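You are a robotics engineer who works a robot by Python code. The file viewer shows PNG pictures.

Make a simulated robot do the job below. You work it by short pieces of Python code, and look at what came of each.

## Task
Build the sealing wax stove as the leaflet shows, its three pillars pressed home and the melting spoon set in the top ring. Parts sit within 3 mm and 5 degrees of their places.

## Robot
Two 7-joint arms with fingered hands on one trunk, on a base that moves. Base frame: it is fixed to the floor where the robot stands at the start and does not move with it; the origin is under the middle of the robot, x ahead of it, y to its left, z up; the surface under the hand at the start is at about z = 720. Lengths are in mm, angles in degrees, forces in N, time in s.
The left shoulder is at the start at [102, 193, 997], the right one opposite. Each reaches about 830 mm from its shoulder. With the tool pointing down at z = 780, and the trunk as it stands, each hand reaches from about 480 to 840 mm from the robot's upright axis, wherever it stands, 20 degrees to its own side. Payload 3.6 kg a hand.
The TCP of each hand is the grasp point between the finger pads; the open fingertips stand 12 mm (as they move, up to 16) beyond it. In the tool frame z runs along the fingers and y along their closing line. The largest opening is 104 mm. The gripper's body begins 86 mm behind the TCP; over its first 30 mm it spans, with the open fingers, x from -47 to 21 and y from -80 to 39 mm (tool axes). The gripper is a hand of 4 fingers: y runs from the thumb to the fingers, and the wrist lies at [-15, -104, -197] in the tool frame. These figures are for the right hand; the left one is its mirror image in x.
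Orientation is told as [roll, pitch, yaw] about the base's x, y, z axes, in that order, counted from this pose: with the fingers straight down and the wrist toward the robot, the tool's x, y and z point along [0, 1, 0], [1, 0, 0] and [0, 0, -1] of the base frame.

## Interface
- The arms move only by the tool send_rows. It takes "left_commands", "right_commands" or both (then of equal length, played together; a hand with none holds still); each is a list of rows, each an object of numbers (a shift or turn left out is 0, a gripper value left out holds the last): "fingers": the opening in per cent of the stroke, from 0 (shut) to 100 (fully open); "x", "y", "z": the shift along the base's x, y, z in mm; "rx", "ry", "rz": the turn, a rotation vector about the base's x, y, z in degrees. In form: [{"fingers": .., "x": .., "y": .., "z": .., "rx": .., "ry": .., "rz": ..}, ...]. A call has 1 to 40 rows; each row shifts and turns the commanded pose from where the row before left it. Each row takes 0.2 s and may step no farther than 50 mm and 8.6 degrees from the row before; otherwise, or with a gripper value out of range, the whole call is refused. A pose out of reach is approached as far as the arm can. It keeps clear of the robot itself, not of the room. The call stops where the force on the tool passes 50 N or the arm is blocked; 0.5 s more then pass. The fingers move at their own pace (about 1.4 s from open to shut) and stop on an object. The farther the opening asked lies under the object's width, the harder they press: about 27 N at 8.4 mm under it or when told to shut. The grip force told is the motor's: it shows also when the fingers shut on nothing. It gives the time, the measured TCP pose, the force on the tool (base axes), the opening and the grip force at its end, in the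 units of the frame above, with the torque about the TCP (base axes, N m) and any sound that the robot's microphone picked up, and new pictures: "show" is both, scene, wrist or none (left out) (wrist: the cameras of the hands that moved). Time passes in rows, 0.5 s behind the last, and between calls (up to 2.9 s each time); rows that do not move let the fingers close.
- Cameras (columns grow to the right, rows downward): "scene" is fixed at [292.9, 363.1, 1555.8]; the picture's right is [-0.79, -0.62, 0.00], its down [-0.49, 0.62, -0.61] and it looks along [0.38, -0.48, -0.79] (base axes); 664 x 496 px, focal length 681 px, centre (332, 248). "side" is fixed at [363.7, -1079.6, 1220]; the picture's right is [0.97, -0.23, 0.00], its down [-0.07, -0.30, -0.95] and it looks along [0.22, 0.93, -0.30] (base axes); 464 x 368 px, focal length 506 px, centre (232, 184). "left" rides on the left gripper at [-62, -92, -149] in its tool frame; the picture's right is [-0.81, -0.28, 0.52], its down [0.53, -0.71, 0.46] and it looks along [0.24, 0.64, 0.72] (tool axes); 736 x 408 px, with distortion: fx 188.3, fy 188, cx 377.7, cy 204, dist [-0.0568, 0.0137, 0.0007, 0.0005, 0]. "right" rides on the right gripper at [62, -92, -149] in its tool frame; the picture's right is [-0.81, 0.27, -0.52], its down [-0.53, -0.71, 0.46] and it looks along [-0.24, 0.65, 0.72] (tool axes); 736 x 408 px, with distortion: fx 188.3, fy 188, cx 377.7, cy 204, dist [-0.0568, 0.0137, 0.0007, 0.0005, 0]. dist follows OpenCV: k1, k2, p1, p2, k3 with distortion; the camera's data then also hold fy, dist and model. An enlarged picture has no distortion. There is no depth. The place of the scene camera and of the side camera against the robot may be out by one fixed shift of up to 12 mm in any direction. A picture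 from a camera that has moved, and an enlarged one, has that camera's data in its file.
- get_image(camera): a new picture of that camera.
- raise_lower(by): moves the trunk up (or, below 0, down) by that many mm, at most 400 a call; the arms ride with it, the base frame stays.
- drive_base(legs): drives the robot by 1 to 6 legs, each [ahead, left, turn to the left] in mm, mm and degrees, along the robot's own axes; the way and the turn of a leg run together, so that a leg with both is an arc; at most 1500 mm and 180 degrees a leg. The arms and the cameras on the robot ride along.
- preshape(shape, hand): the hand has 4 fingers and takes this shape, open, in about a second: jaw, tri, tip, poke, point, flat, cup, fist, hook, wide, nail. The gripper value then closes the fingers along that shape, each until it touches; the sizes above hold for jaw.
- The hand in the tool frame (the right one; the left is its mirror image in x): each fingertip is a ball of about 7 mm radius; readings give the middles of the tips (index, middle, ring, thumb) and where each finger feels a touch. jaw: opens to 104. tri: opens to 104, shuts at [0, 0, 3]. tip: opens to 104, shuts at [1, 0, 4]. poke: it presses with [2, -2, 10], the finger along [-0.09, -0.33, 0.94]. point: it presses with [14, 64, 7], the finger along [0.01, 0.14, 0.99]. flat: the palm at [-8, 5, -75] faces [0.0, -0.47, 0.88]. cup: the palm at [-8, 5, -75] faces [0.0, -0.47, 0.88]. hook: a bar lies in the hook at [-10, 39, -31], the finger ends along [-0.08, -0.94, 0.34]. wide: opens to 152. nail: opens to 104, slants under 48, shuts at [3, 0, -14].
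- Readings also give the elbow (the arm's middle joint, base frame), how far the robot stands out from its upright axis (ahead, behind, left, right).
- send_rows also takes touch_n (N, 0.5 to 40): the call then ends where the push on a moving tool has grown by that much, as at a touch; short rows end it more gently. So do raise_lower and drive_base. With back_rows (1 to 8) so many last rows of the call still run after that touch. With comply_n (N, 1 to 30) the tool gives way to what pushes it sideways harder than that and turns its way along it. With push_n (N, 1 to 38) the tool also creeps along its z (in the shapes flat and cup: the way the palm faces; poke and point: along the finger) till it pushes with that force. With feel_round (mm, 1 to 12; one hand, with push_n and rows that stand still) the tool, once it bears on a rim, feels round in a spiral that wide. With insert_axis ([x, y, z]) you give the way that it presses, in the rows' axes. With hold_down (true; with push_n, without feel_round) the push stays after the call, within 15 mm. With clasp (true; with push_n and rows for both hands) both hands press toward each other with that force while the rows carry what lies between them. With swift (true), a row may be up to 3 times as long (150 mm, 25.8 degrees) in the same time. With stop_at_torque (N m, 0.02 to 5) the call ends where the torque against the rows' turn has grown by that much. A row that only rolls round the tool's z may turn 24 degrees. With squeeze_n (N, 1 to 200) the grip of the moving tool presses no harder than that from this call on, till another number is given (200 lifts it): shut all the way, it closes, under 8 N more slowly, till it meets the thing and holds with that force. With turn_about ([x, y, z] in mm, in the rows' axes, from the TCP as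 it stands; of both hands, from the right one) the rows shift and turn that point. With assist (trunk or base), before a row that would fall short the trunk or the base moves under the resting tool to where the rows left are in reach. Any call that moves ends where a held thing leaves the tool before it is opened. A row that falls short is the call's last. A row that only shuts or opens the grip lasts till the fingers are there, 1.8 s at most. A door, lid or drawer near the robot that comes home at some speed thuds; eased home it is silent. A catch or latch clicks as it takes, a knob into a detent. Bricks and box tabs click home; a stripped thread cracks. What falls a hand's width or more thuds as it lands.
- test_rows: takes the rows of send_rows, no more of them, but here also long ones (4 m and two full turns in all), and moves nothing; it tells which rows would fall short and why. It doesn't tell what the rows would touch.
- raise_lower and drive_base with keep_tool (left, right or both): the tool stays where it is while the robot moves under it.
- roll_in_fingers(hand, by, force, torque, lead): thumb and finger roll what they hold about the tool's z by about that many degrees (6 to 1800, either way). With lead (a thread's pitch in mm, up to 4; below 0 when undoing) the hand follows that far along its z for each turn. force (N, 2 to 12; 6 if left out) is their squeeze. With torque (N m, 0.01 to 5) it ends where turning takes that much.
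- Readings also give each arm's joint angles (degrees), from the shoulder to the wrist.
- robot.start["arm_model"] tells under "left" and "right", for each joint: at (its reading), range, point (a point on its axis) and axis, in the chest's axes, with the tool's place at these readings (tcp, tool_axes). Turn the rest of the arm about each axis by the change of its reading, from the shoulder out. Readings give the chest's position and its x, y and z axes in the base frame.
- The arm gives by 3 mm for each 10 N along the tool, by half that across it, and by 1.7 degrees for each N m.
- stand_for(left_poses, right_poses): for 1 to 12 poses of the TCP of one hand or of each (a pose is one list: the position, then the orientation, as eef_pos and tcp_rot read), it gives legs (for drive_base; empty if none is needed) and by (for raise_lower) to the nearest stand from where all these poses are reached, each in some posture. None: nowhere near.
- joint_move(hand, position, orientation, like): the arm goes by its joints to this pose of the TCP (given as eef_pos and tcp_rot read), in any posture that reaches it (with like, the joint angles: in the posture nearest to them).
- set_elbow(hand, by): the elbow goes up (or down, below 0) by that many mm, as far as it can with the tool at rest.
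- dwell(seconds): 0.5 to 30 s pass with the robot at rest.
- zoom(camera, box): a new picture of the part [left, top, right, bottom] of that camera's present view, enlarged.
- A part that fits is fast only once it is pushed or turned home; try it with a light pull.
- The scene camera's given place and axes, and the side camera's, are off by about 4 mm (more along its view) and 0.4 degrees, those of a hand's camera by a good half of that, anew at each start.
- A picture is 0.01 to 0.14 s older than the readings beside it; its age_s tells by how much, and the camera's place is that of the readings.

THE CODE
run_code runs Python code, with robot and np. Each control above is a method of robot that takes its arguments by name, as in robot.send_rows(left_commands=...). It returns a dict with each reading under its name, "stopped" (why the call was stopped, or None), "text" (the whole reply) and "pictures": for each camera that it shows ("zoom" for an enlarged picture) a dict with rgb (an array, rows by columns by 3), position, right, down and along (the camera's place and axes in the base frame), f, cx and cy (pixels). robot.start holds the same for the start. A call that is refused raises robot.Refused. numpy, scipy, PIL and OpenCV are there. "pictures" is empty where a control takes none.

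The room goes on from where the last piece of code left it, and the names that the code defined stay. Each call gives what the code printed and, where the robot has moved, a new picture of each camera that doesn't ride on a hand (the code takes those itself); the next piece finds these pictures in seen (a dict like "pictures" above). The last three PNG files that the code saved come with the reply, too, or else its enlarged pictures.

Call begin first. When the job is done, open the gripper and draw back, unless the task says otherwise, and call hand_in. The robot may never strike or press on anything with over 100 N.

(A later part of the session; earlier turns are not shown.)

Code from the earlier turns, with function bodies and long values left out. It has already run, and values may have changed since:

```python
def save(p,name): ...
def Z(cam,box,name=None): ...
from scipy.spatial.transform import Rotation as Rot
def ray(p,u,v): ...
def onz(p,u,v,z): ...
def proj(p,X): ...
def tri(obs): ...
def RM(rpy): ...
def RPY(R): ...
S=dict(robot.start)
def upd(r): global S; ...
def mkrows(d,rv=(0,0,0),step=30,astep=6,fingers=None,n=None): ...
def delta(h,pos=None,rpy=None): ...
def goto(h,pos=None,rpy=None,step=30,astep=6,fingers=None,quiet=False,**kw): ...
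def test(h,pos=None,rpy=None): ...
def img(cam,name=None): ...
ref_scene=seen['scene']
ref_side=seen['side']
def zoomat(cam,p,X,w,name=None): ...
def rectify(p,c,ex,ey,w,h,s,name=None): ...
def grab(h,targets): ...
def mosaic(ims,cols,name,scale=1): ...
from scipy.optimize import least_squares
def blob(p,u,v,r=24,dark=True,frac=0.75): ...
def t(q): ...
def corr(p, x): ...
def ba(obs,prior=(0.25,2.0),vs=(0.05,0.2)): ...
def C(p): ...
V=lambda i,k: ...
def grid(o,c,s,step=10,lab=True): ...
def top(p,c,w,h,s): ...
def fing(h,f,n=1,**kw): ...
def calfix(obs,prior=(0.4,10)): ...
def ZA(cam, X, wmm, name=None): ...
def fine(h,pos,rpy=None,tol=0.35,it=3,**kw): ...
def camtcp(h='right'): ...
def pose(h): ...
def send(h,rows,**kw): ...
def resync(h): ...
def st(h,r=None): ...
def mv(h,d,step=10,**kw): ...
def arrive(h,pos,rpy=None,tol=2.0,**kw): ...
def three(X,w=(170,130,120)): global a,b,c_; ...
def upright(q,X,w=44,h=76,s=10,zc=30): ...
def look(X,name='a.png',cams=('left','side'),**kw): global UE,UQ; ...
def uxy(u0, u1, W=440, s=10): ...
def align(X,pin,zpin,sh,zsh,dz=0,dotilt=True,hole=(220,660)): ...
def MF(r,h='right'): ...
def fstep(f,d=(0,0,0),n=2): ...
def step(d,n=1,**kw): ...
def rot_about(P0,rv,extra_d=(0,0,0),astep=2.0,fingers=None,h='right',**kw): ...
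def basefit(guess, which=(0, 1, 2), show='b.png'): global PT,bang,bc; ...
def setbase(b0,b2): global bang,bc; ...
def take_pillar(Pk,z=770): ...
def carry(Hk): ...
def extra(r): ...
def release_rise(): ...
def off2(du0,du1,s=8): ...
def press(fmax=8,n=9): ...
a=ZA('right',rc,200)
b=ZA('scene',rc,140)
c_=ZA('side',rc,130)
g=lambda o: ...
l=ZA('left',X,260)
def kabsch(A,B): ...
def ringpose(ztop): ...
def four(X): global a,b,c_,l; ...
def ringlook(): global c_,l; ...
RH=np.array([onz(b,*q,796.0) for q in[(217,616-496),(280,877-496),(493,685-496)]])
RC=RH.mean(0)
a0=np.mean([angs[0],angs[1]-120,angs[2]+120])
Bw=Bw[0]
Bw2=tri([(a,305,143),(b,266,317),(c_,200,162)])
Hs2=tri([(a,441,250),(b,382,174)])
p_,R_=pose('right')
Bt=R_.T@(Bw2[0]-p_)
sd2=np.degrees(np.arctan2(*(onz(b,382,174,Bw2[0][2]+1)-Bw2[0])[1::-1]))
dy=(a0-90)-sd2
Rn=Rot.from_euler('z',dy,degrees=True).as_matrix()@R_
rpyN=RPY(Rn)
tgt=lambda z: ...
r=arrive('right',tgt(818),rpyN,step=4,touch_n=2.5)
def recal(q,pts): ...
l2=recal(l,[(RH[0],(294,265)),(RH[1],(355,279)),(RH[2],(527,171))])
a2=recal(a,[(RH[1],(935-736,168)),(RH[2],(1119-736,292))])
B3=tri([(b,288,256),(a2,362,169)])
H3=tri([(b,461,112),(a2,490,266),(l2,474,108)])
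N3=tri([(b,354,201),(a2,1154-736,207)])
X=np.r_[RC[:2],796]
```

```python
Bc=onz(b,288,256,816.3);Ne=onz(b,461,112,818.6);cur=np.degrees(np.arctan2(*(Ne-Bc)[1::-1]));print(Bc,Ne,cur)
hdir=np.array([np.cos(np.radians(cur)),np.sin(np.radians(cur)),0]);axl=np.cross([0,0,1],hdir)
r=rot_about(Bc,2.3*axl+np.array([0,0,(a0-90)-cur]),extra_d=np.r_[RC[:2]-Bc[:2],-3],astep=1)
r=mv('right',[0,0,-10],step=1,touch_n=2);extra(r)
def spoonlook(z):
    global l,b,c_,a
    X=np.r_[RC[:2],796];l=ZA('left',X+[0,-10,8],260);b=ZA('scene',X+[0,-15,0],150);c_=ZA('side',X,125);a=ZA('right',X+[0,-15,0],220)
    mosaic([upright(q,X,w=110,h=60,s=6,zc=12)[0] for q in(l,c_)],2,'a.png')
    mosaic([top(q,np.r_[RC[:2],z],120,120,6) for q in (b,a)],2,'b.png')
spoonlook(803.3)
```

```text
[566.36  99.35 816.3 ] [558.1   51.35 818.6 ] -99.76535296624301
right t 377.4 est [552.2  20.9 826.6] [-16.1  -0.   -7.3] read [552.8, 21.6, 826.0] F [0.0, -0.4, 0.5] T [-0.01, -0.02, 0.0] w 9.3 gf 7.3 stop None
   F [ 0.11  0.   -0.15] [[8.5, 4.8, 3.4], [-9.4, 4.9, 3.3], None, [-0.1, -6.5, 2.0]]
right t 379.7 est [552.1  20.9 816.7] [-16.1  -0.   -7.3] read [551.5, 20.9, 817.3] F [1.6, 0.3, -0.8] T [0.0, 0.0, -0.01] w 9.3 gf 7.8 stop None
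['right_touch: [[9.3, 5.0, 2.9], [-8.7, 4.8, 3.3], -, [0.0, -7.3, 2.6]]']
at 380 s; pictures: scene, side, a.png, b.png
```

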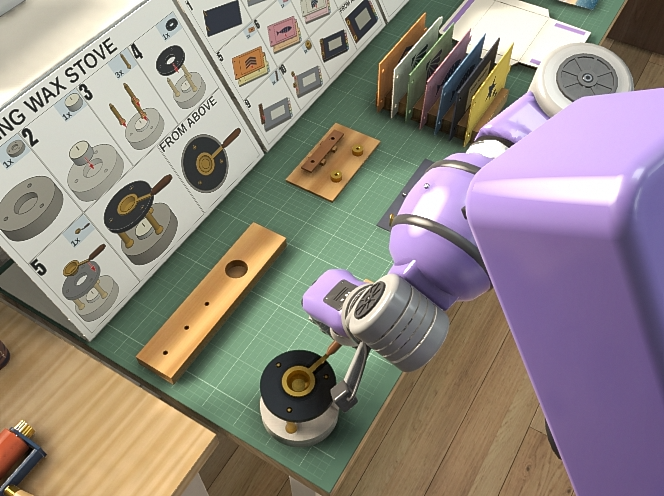

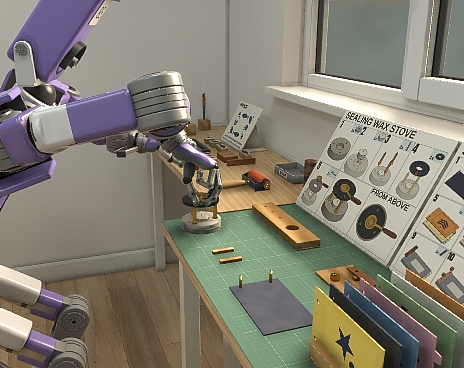

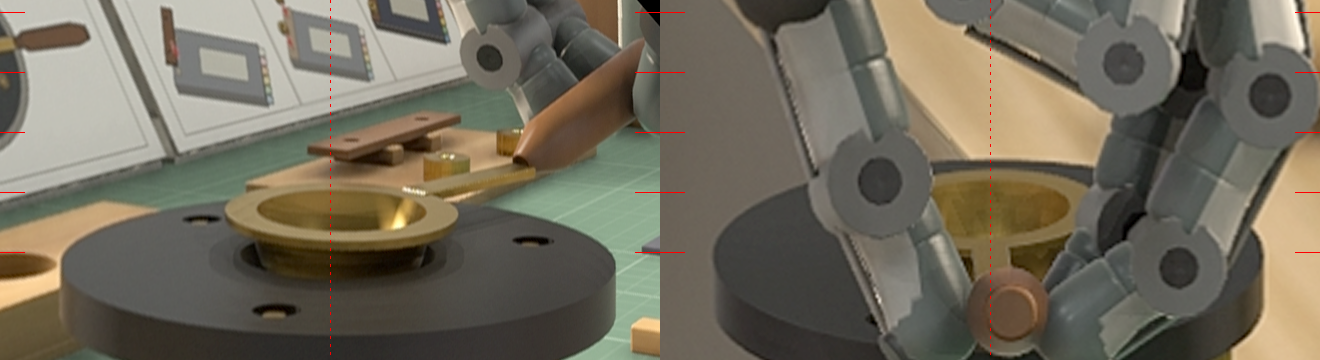

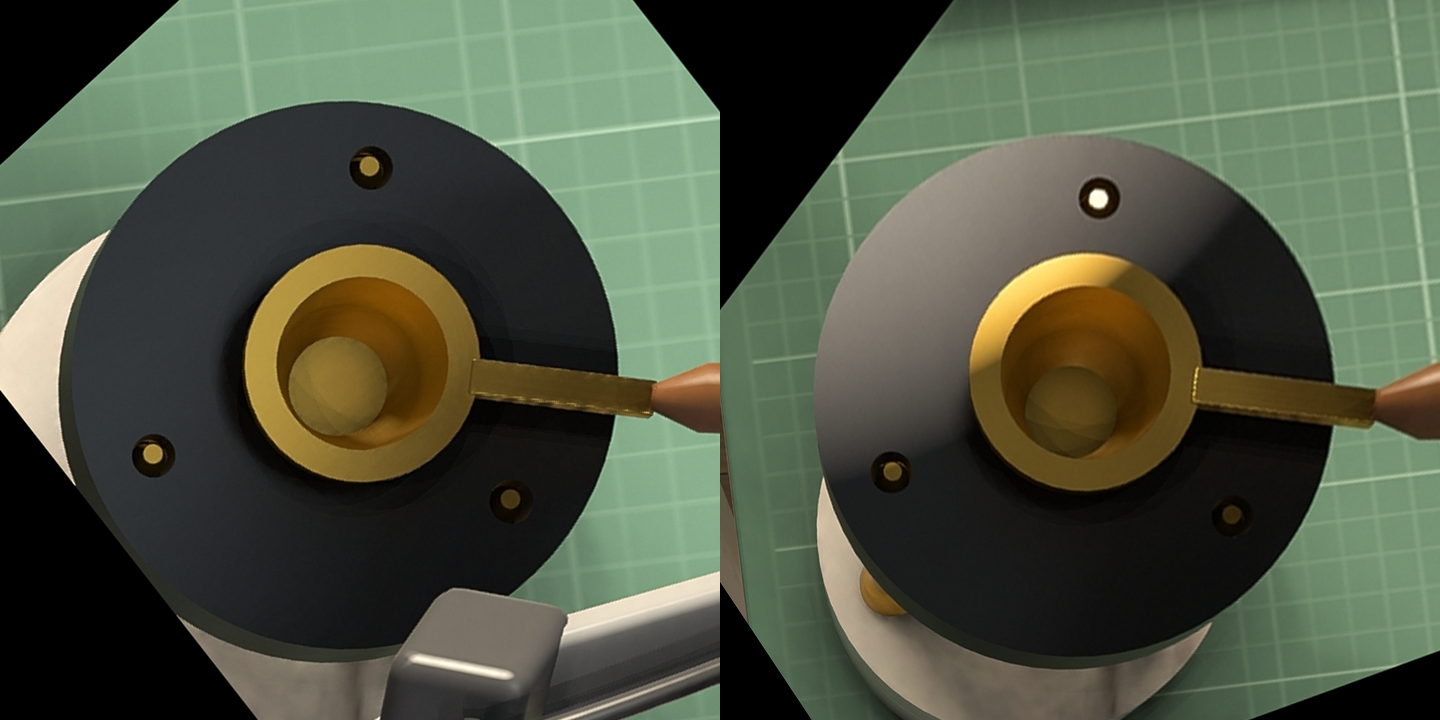

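```python
mv('right',[0.4,0.3,-2.5],step=1)
r=send('right',mkrows([0,0,-3.6],step=0.4)+[{}]*3,touch_n=2);st('right');extra(r)
spoonlook(797.6)
```

```text
right t 380.5 est [552.6  21.2 813.9] [-16.1  -0.   -7.3] read [553.6, 21.2, 811.9] F [0.1, -0.5, 0.3] T [-0.01, -0.03, 0.02] w 9.3 gf 8.2 stop None
right t 383.1 est [552.7  21.1 810.3] [-16.1  -0.   -7.3] read [553.0, 20.7, 810.5] F [0.0, 1.2, 0.4] T [-0.02, 0.02, 0.0] w 9.3 gf 7.8 stop None
['right_mean force: [-0.12, 0.22, -0.08]', 'right_touch: [[8.2, 5.3, 2.8], [-9.4, 4.3, 3.0], -, [-0.8, -7.2, 2.2]]']
at 383 s; pictures: scene, side, a.png, b.png
```

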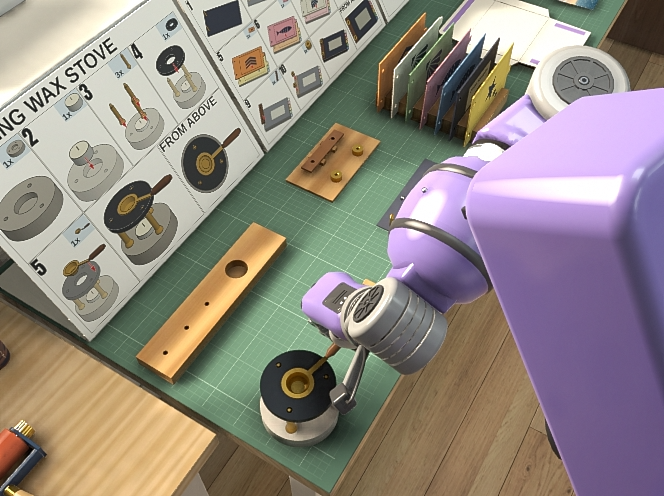

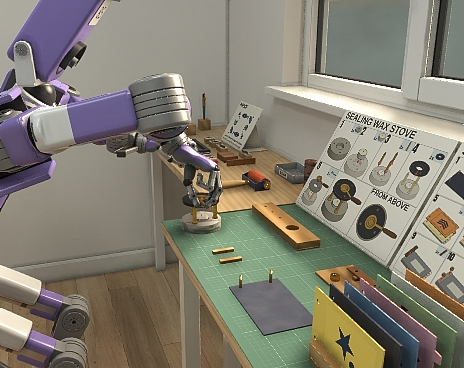

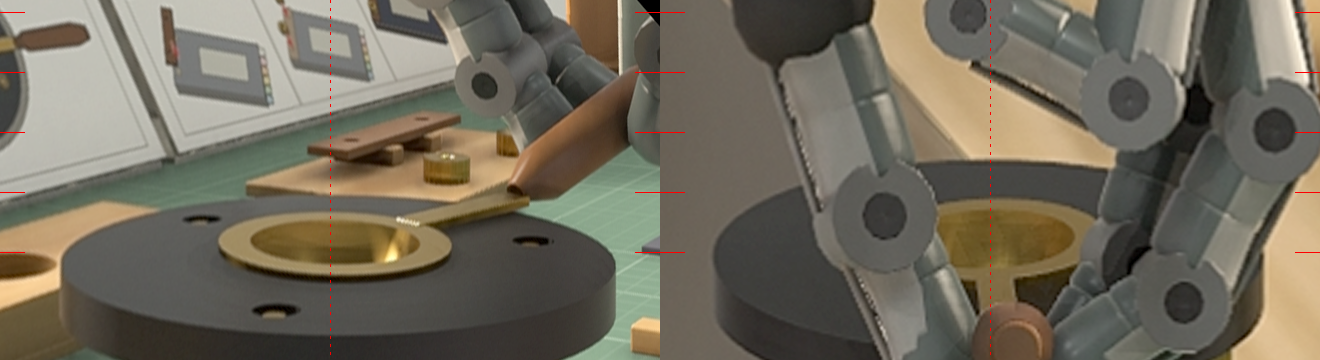

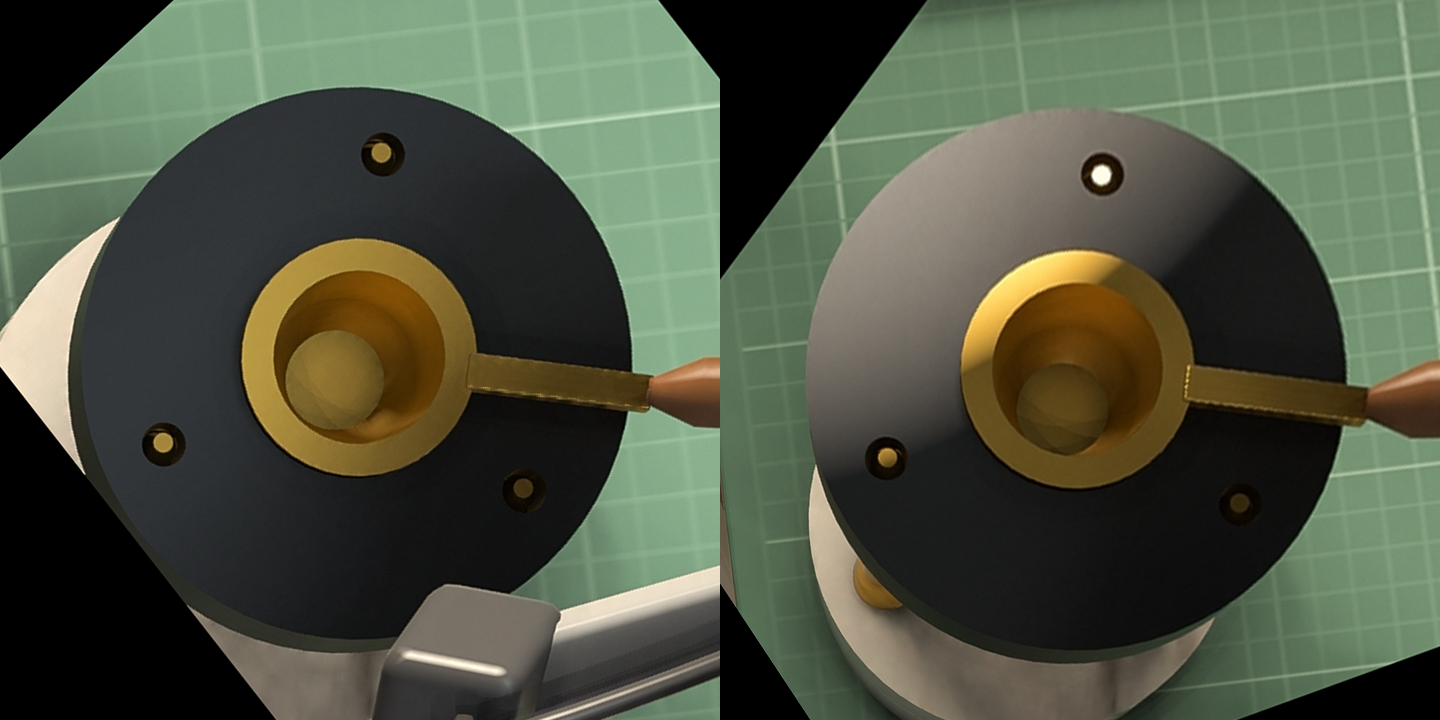

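```python
r=step([0,0,-0.4])
r=send('right',[{'fingers':16}]+[{}]*2);extra(r)
r=send('right',[{'fingers':32}]+[{}]*3);st('right');extra(r)
assert not any(x is not None for x in (r.get('right_touch') or []))
r=mv('right',[0,0,24],step=3,touch_n=2.5);assert not r['stopped']
mv('right',[0,0,40],step=10)
arrive('right',[600,-70,900],[0,0,0],step=15,astep=4,fingers=100)
upd(robot.dwell(seconds=2))
X=np.r_[RC[:2],796];l=ZA('left',X+[0,-10,-10],300);b=ZA('scene',X+[0,-30,-10],200);c_=ZA('side',X+[0,0,-25],135);a=ZA('right',X+[0,-25,0],260)
mosaic([upright(q,X,w=130,h=120,s=5,zc=-25)[0] for q in(l,c_)],2,'a.png')
mosaic([top(q,np.r_[RC[0],RC[1]-25,797.5],170,120,5) for q in (b,a)],1,'b.png')
```

```text
[ 0.   0.  -0.4] est [552.79  21.07 809.99] read [553.5, 20.5, 810.6] F [-0.17  0.   -0.19] gf 8.2 touch [[9.1, 5.6, 3.6], [-9.0, 4.4, 3.0], None, [0.5, -7.0, 2.3]] 
['right_mean force: [-0.13, -0.18, -0.18]']
right t 386.9 est [552.8  21.1 810. ] [-16.1  -0.   -7.3] read [553.5, 20.5, 810.7] F [-0.1, 0.4, 0.6] T [-0.03, 0.0, 0.01] w 33.2 gf 0.0 stop None
['right_mean force: [0.06, 0.08, -0.06]']
right t 388.9 est [552.6  21.  834.1] [-16.1  -0.   -7.3] read [551.4, 20.3, 834.9] F [-0.2, -0.8, -0.6] T [0.0, -0.04, -0.01] w 33.2 gf 0.0 stop None
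right t 390.2 est [552.6  21.  874.2] [-16.   -0.   -7.4] read [552.5, 20.9, 874.8] F [-0.1, -0.5, -0.6] T [-0.01, 0.01, -0.03] w 33.2 gf 0.0 stop None
right t 392.2 est [600.  -70.2 899.9] [0.1 0.1 0.1] read [600.0, -70.7, 899.7] F [-0.9, 0.0, -0.6] T [0.03, 0.05, -0.01] w 94.7 gf 0.0 stop None
at 395 s; pictures: scene, side, a.png, b.png
```

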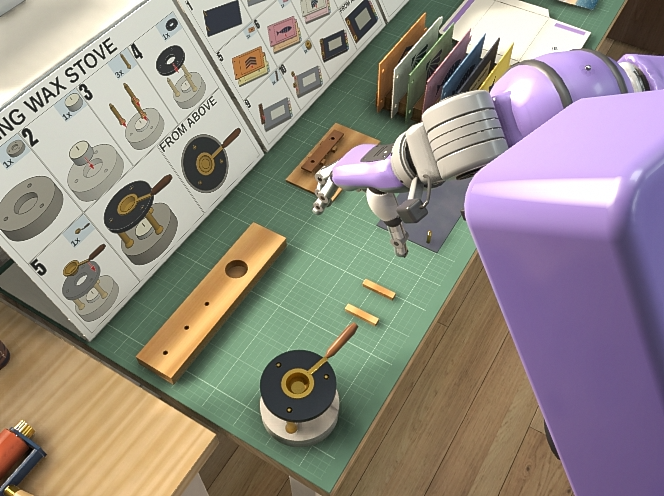

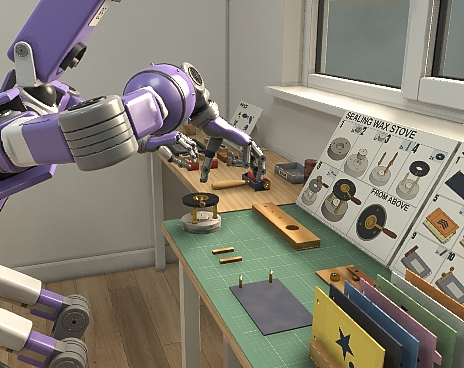

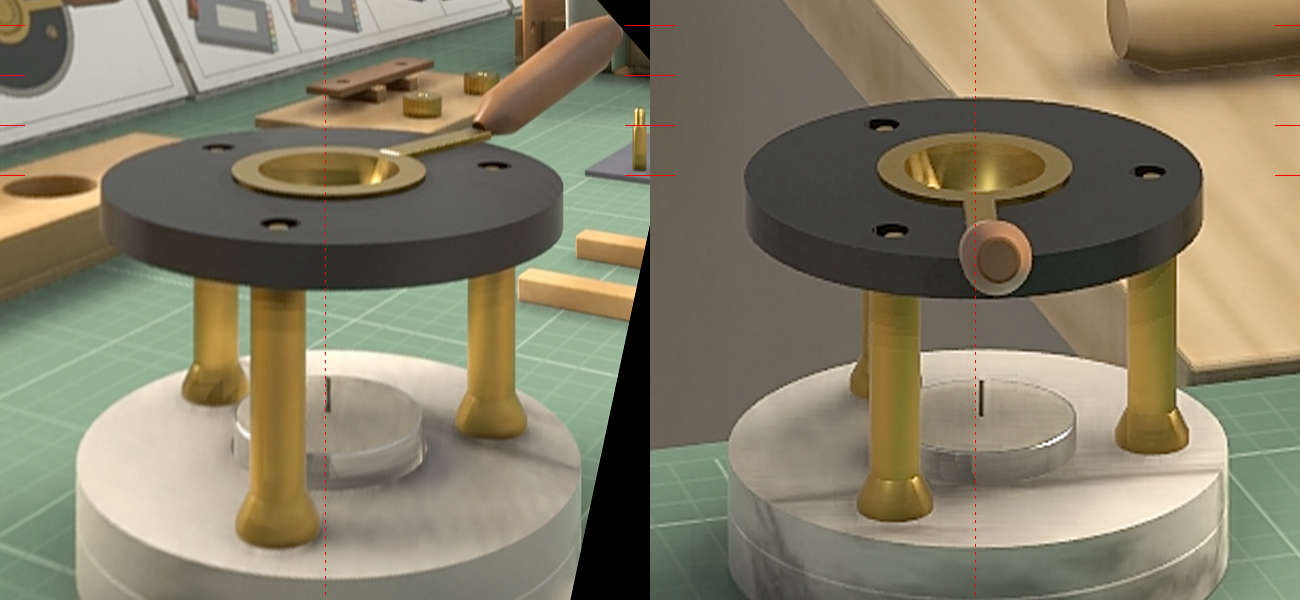

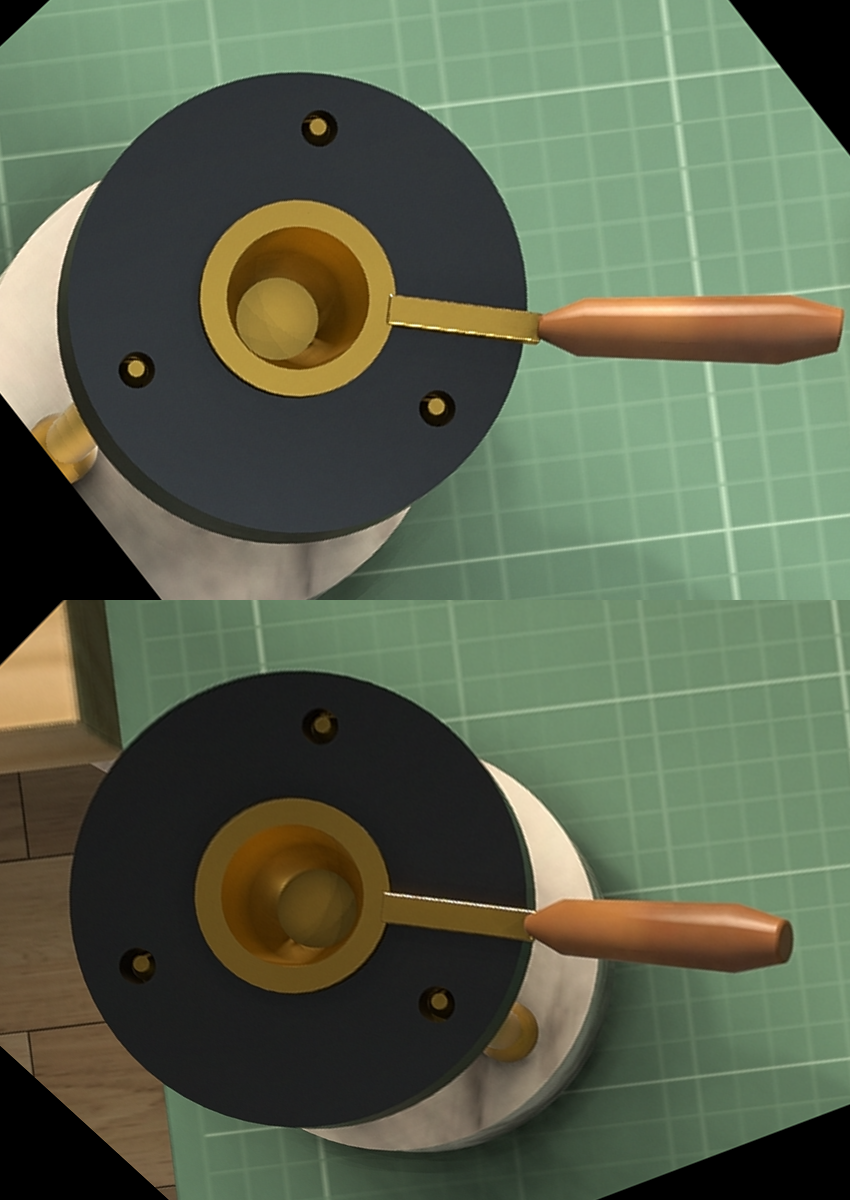

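```python
goto('left',[560,420,900],[0,-35,-10],step=15,astep=4)
goto('left',[550,480,950],[0,0,0],step=15,astep=4,fingers=100)
goto('right',[580,-150,960],[0,0,0],step=20,fingers=100)
r=upd(robot.drive_base(legs=[[-70,-120,0]]));print(r['stopped'])
r=upd(robot.dwell(seconds=3));extra(r);print(S['left_grip_width'],S['right_grip_width'])
f=img('scene');mosaic([ref_scene['rgb'],f['rgb']],2,'a.png')
f2=img('side');mosaic([ref_side['rgb'],f2['rgb']],2,'b.png')
b=ZA('scene',np.r_[RC[0],RC[1]-25,780],220,'c.png')
```

```text
left t 399.0 est [559.7 420.6 899.4] [  0.1 -34.9 -10.1] read [559.3, 421.6, 898.5] F [0.0, -0.4, -0.2] T [0.02, 0.0, 0.03] w 10.2 gf 0.0 stop None
left t 401.5 est [549.7 479.7 949.8] [-0.  0.  0.] read [549.2, 479.4, 949.6] F [-0.3, -0.5, 0.6] T [0.01, -0.01, 0.01] w 97.6 gf 0.1 stop None
right t 403.3 est [ 579.7 -150.   960. ] [0.1 0.  0. ] read [578.8, -150.1, 960.0] F [0.4, -0.1, -0.1] T [0.01, 0.0, -0.05] w 94.7 gf 0.0 stop None
None
['right_mean force: [-0.03, -0.02, -0.04]']
97.6 94.7
at 409 s; pictures: scene, side, a.png, b.png, c.png
```

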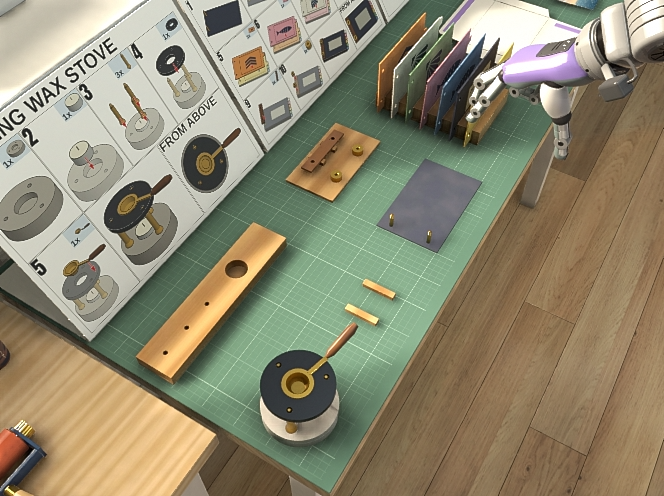

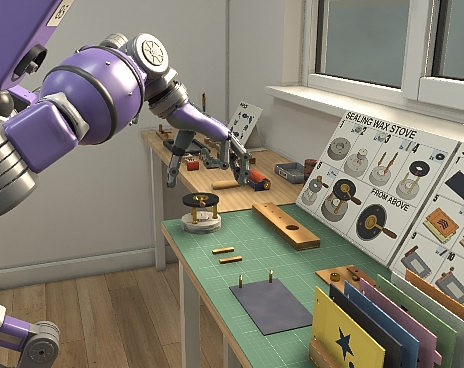

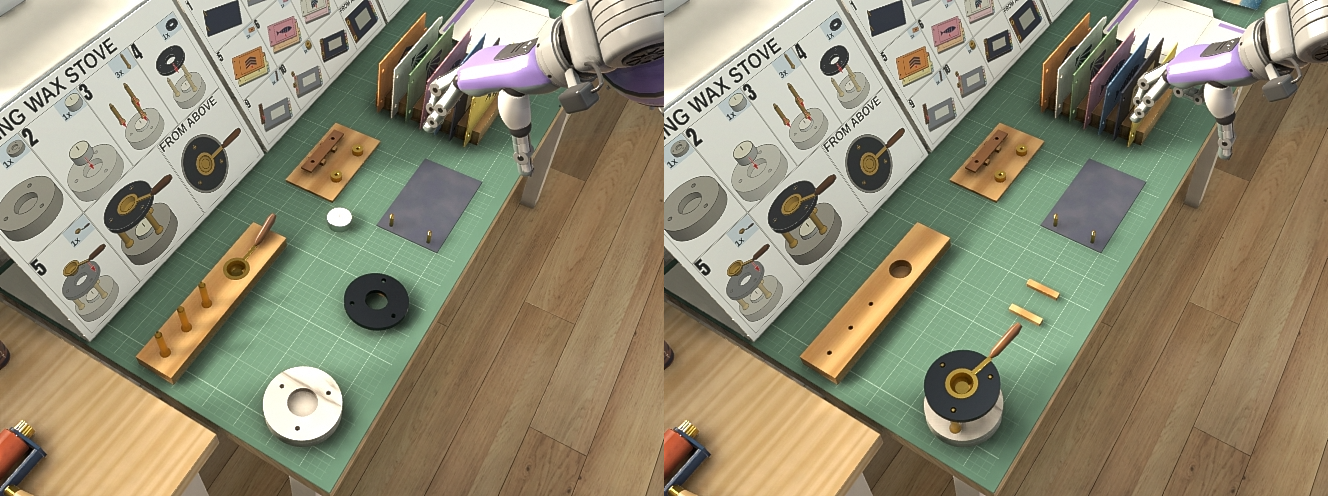

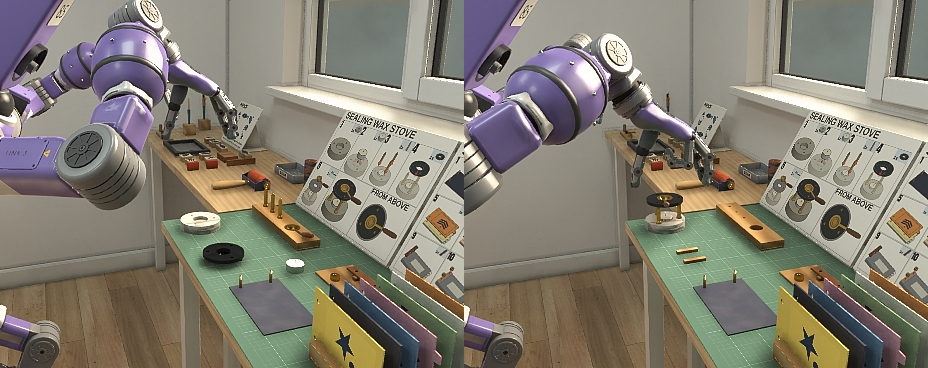

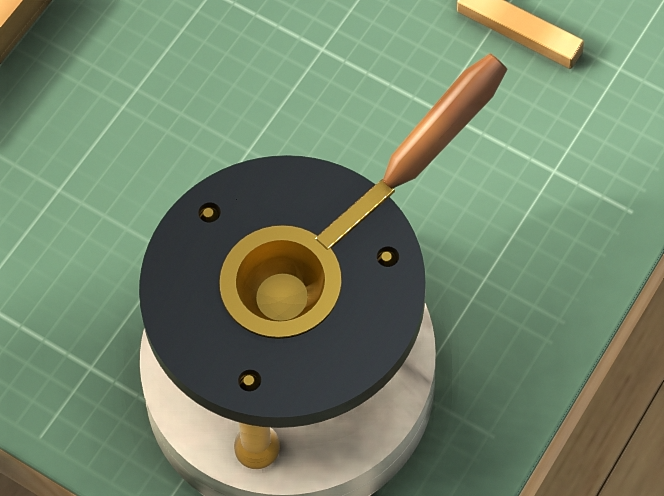

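Request:
hand_in()

```text
Handed in.
```

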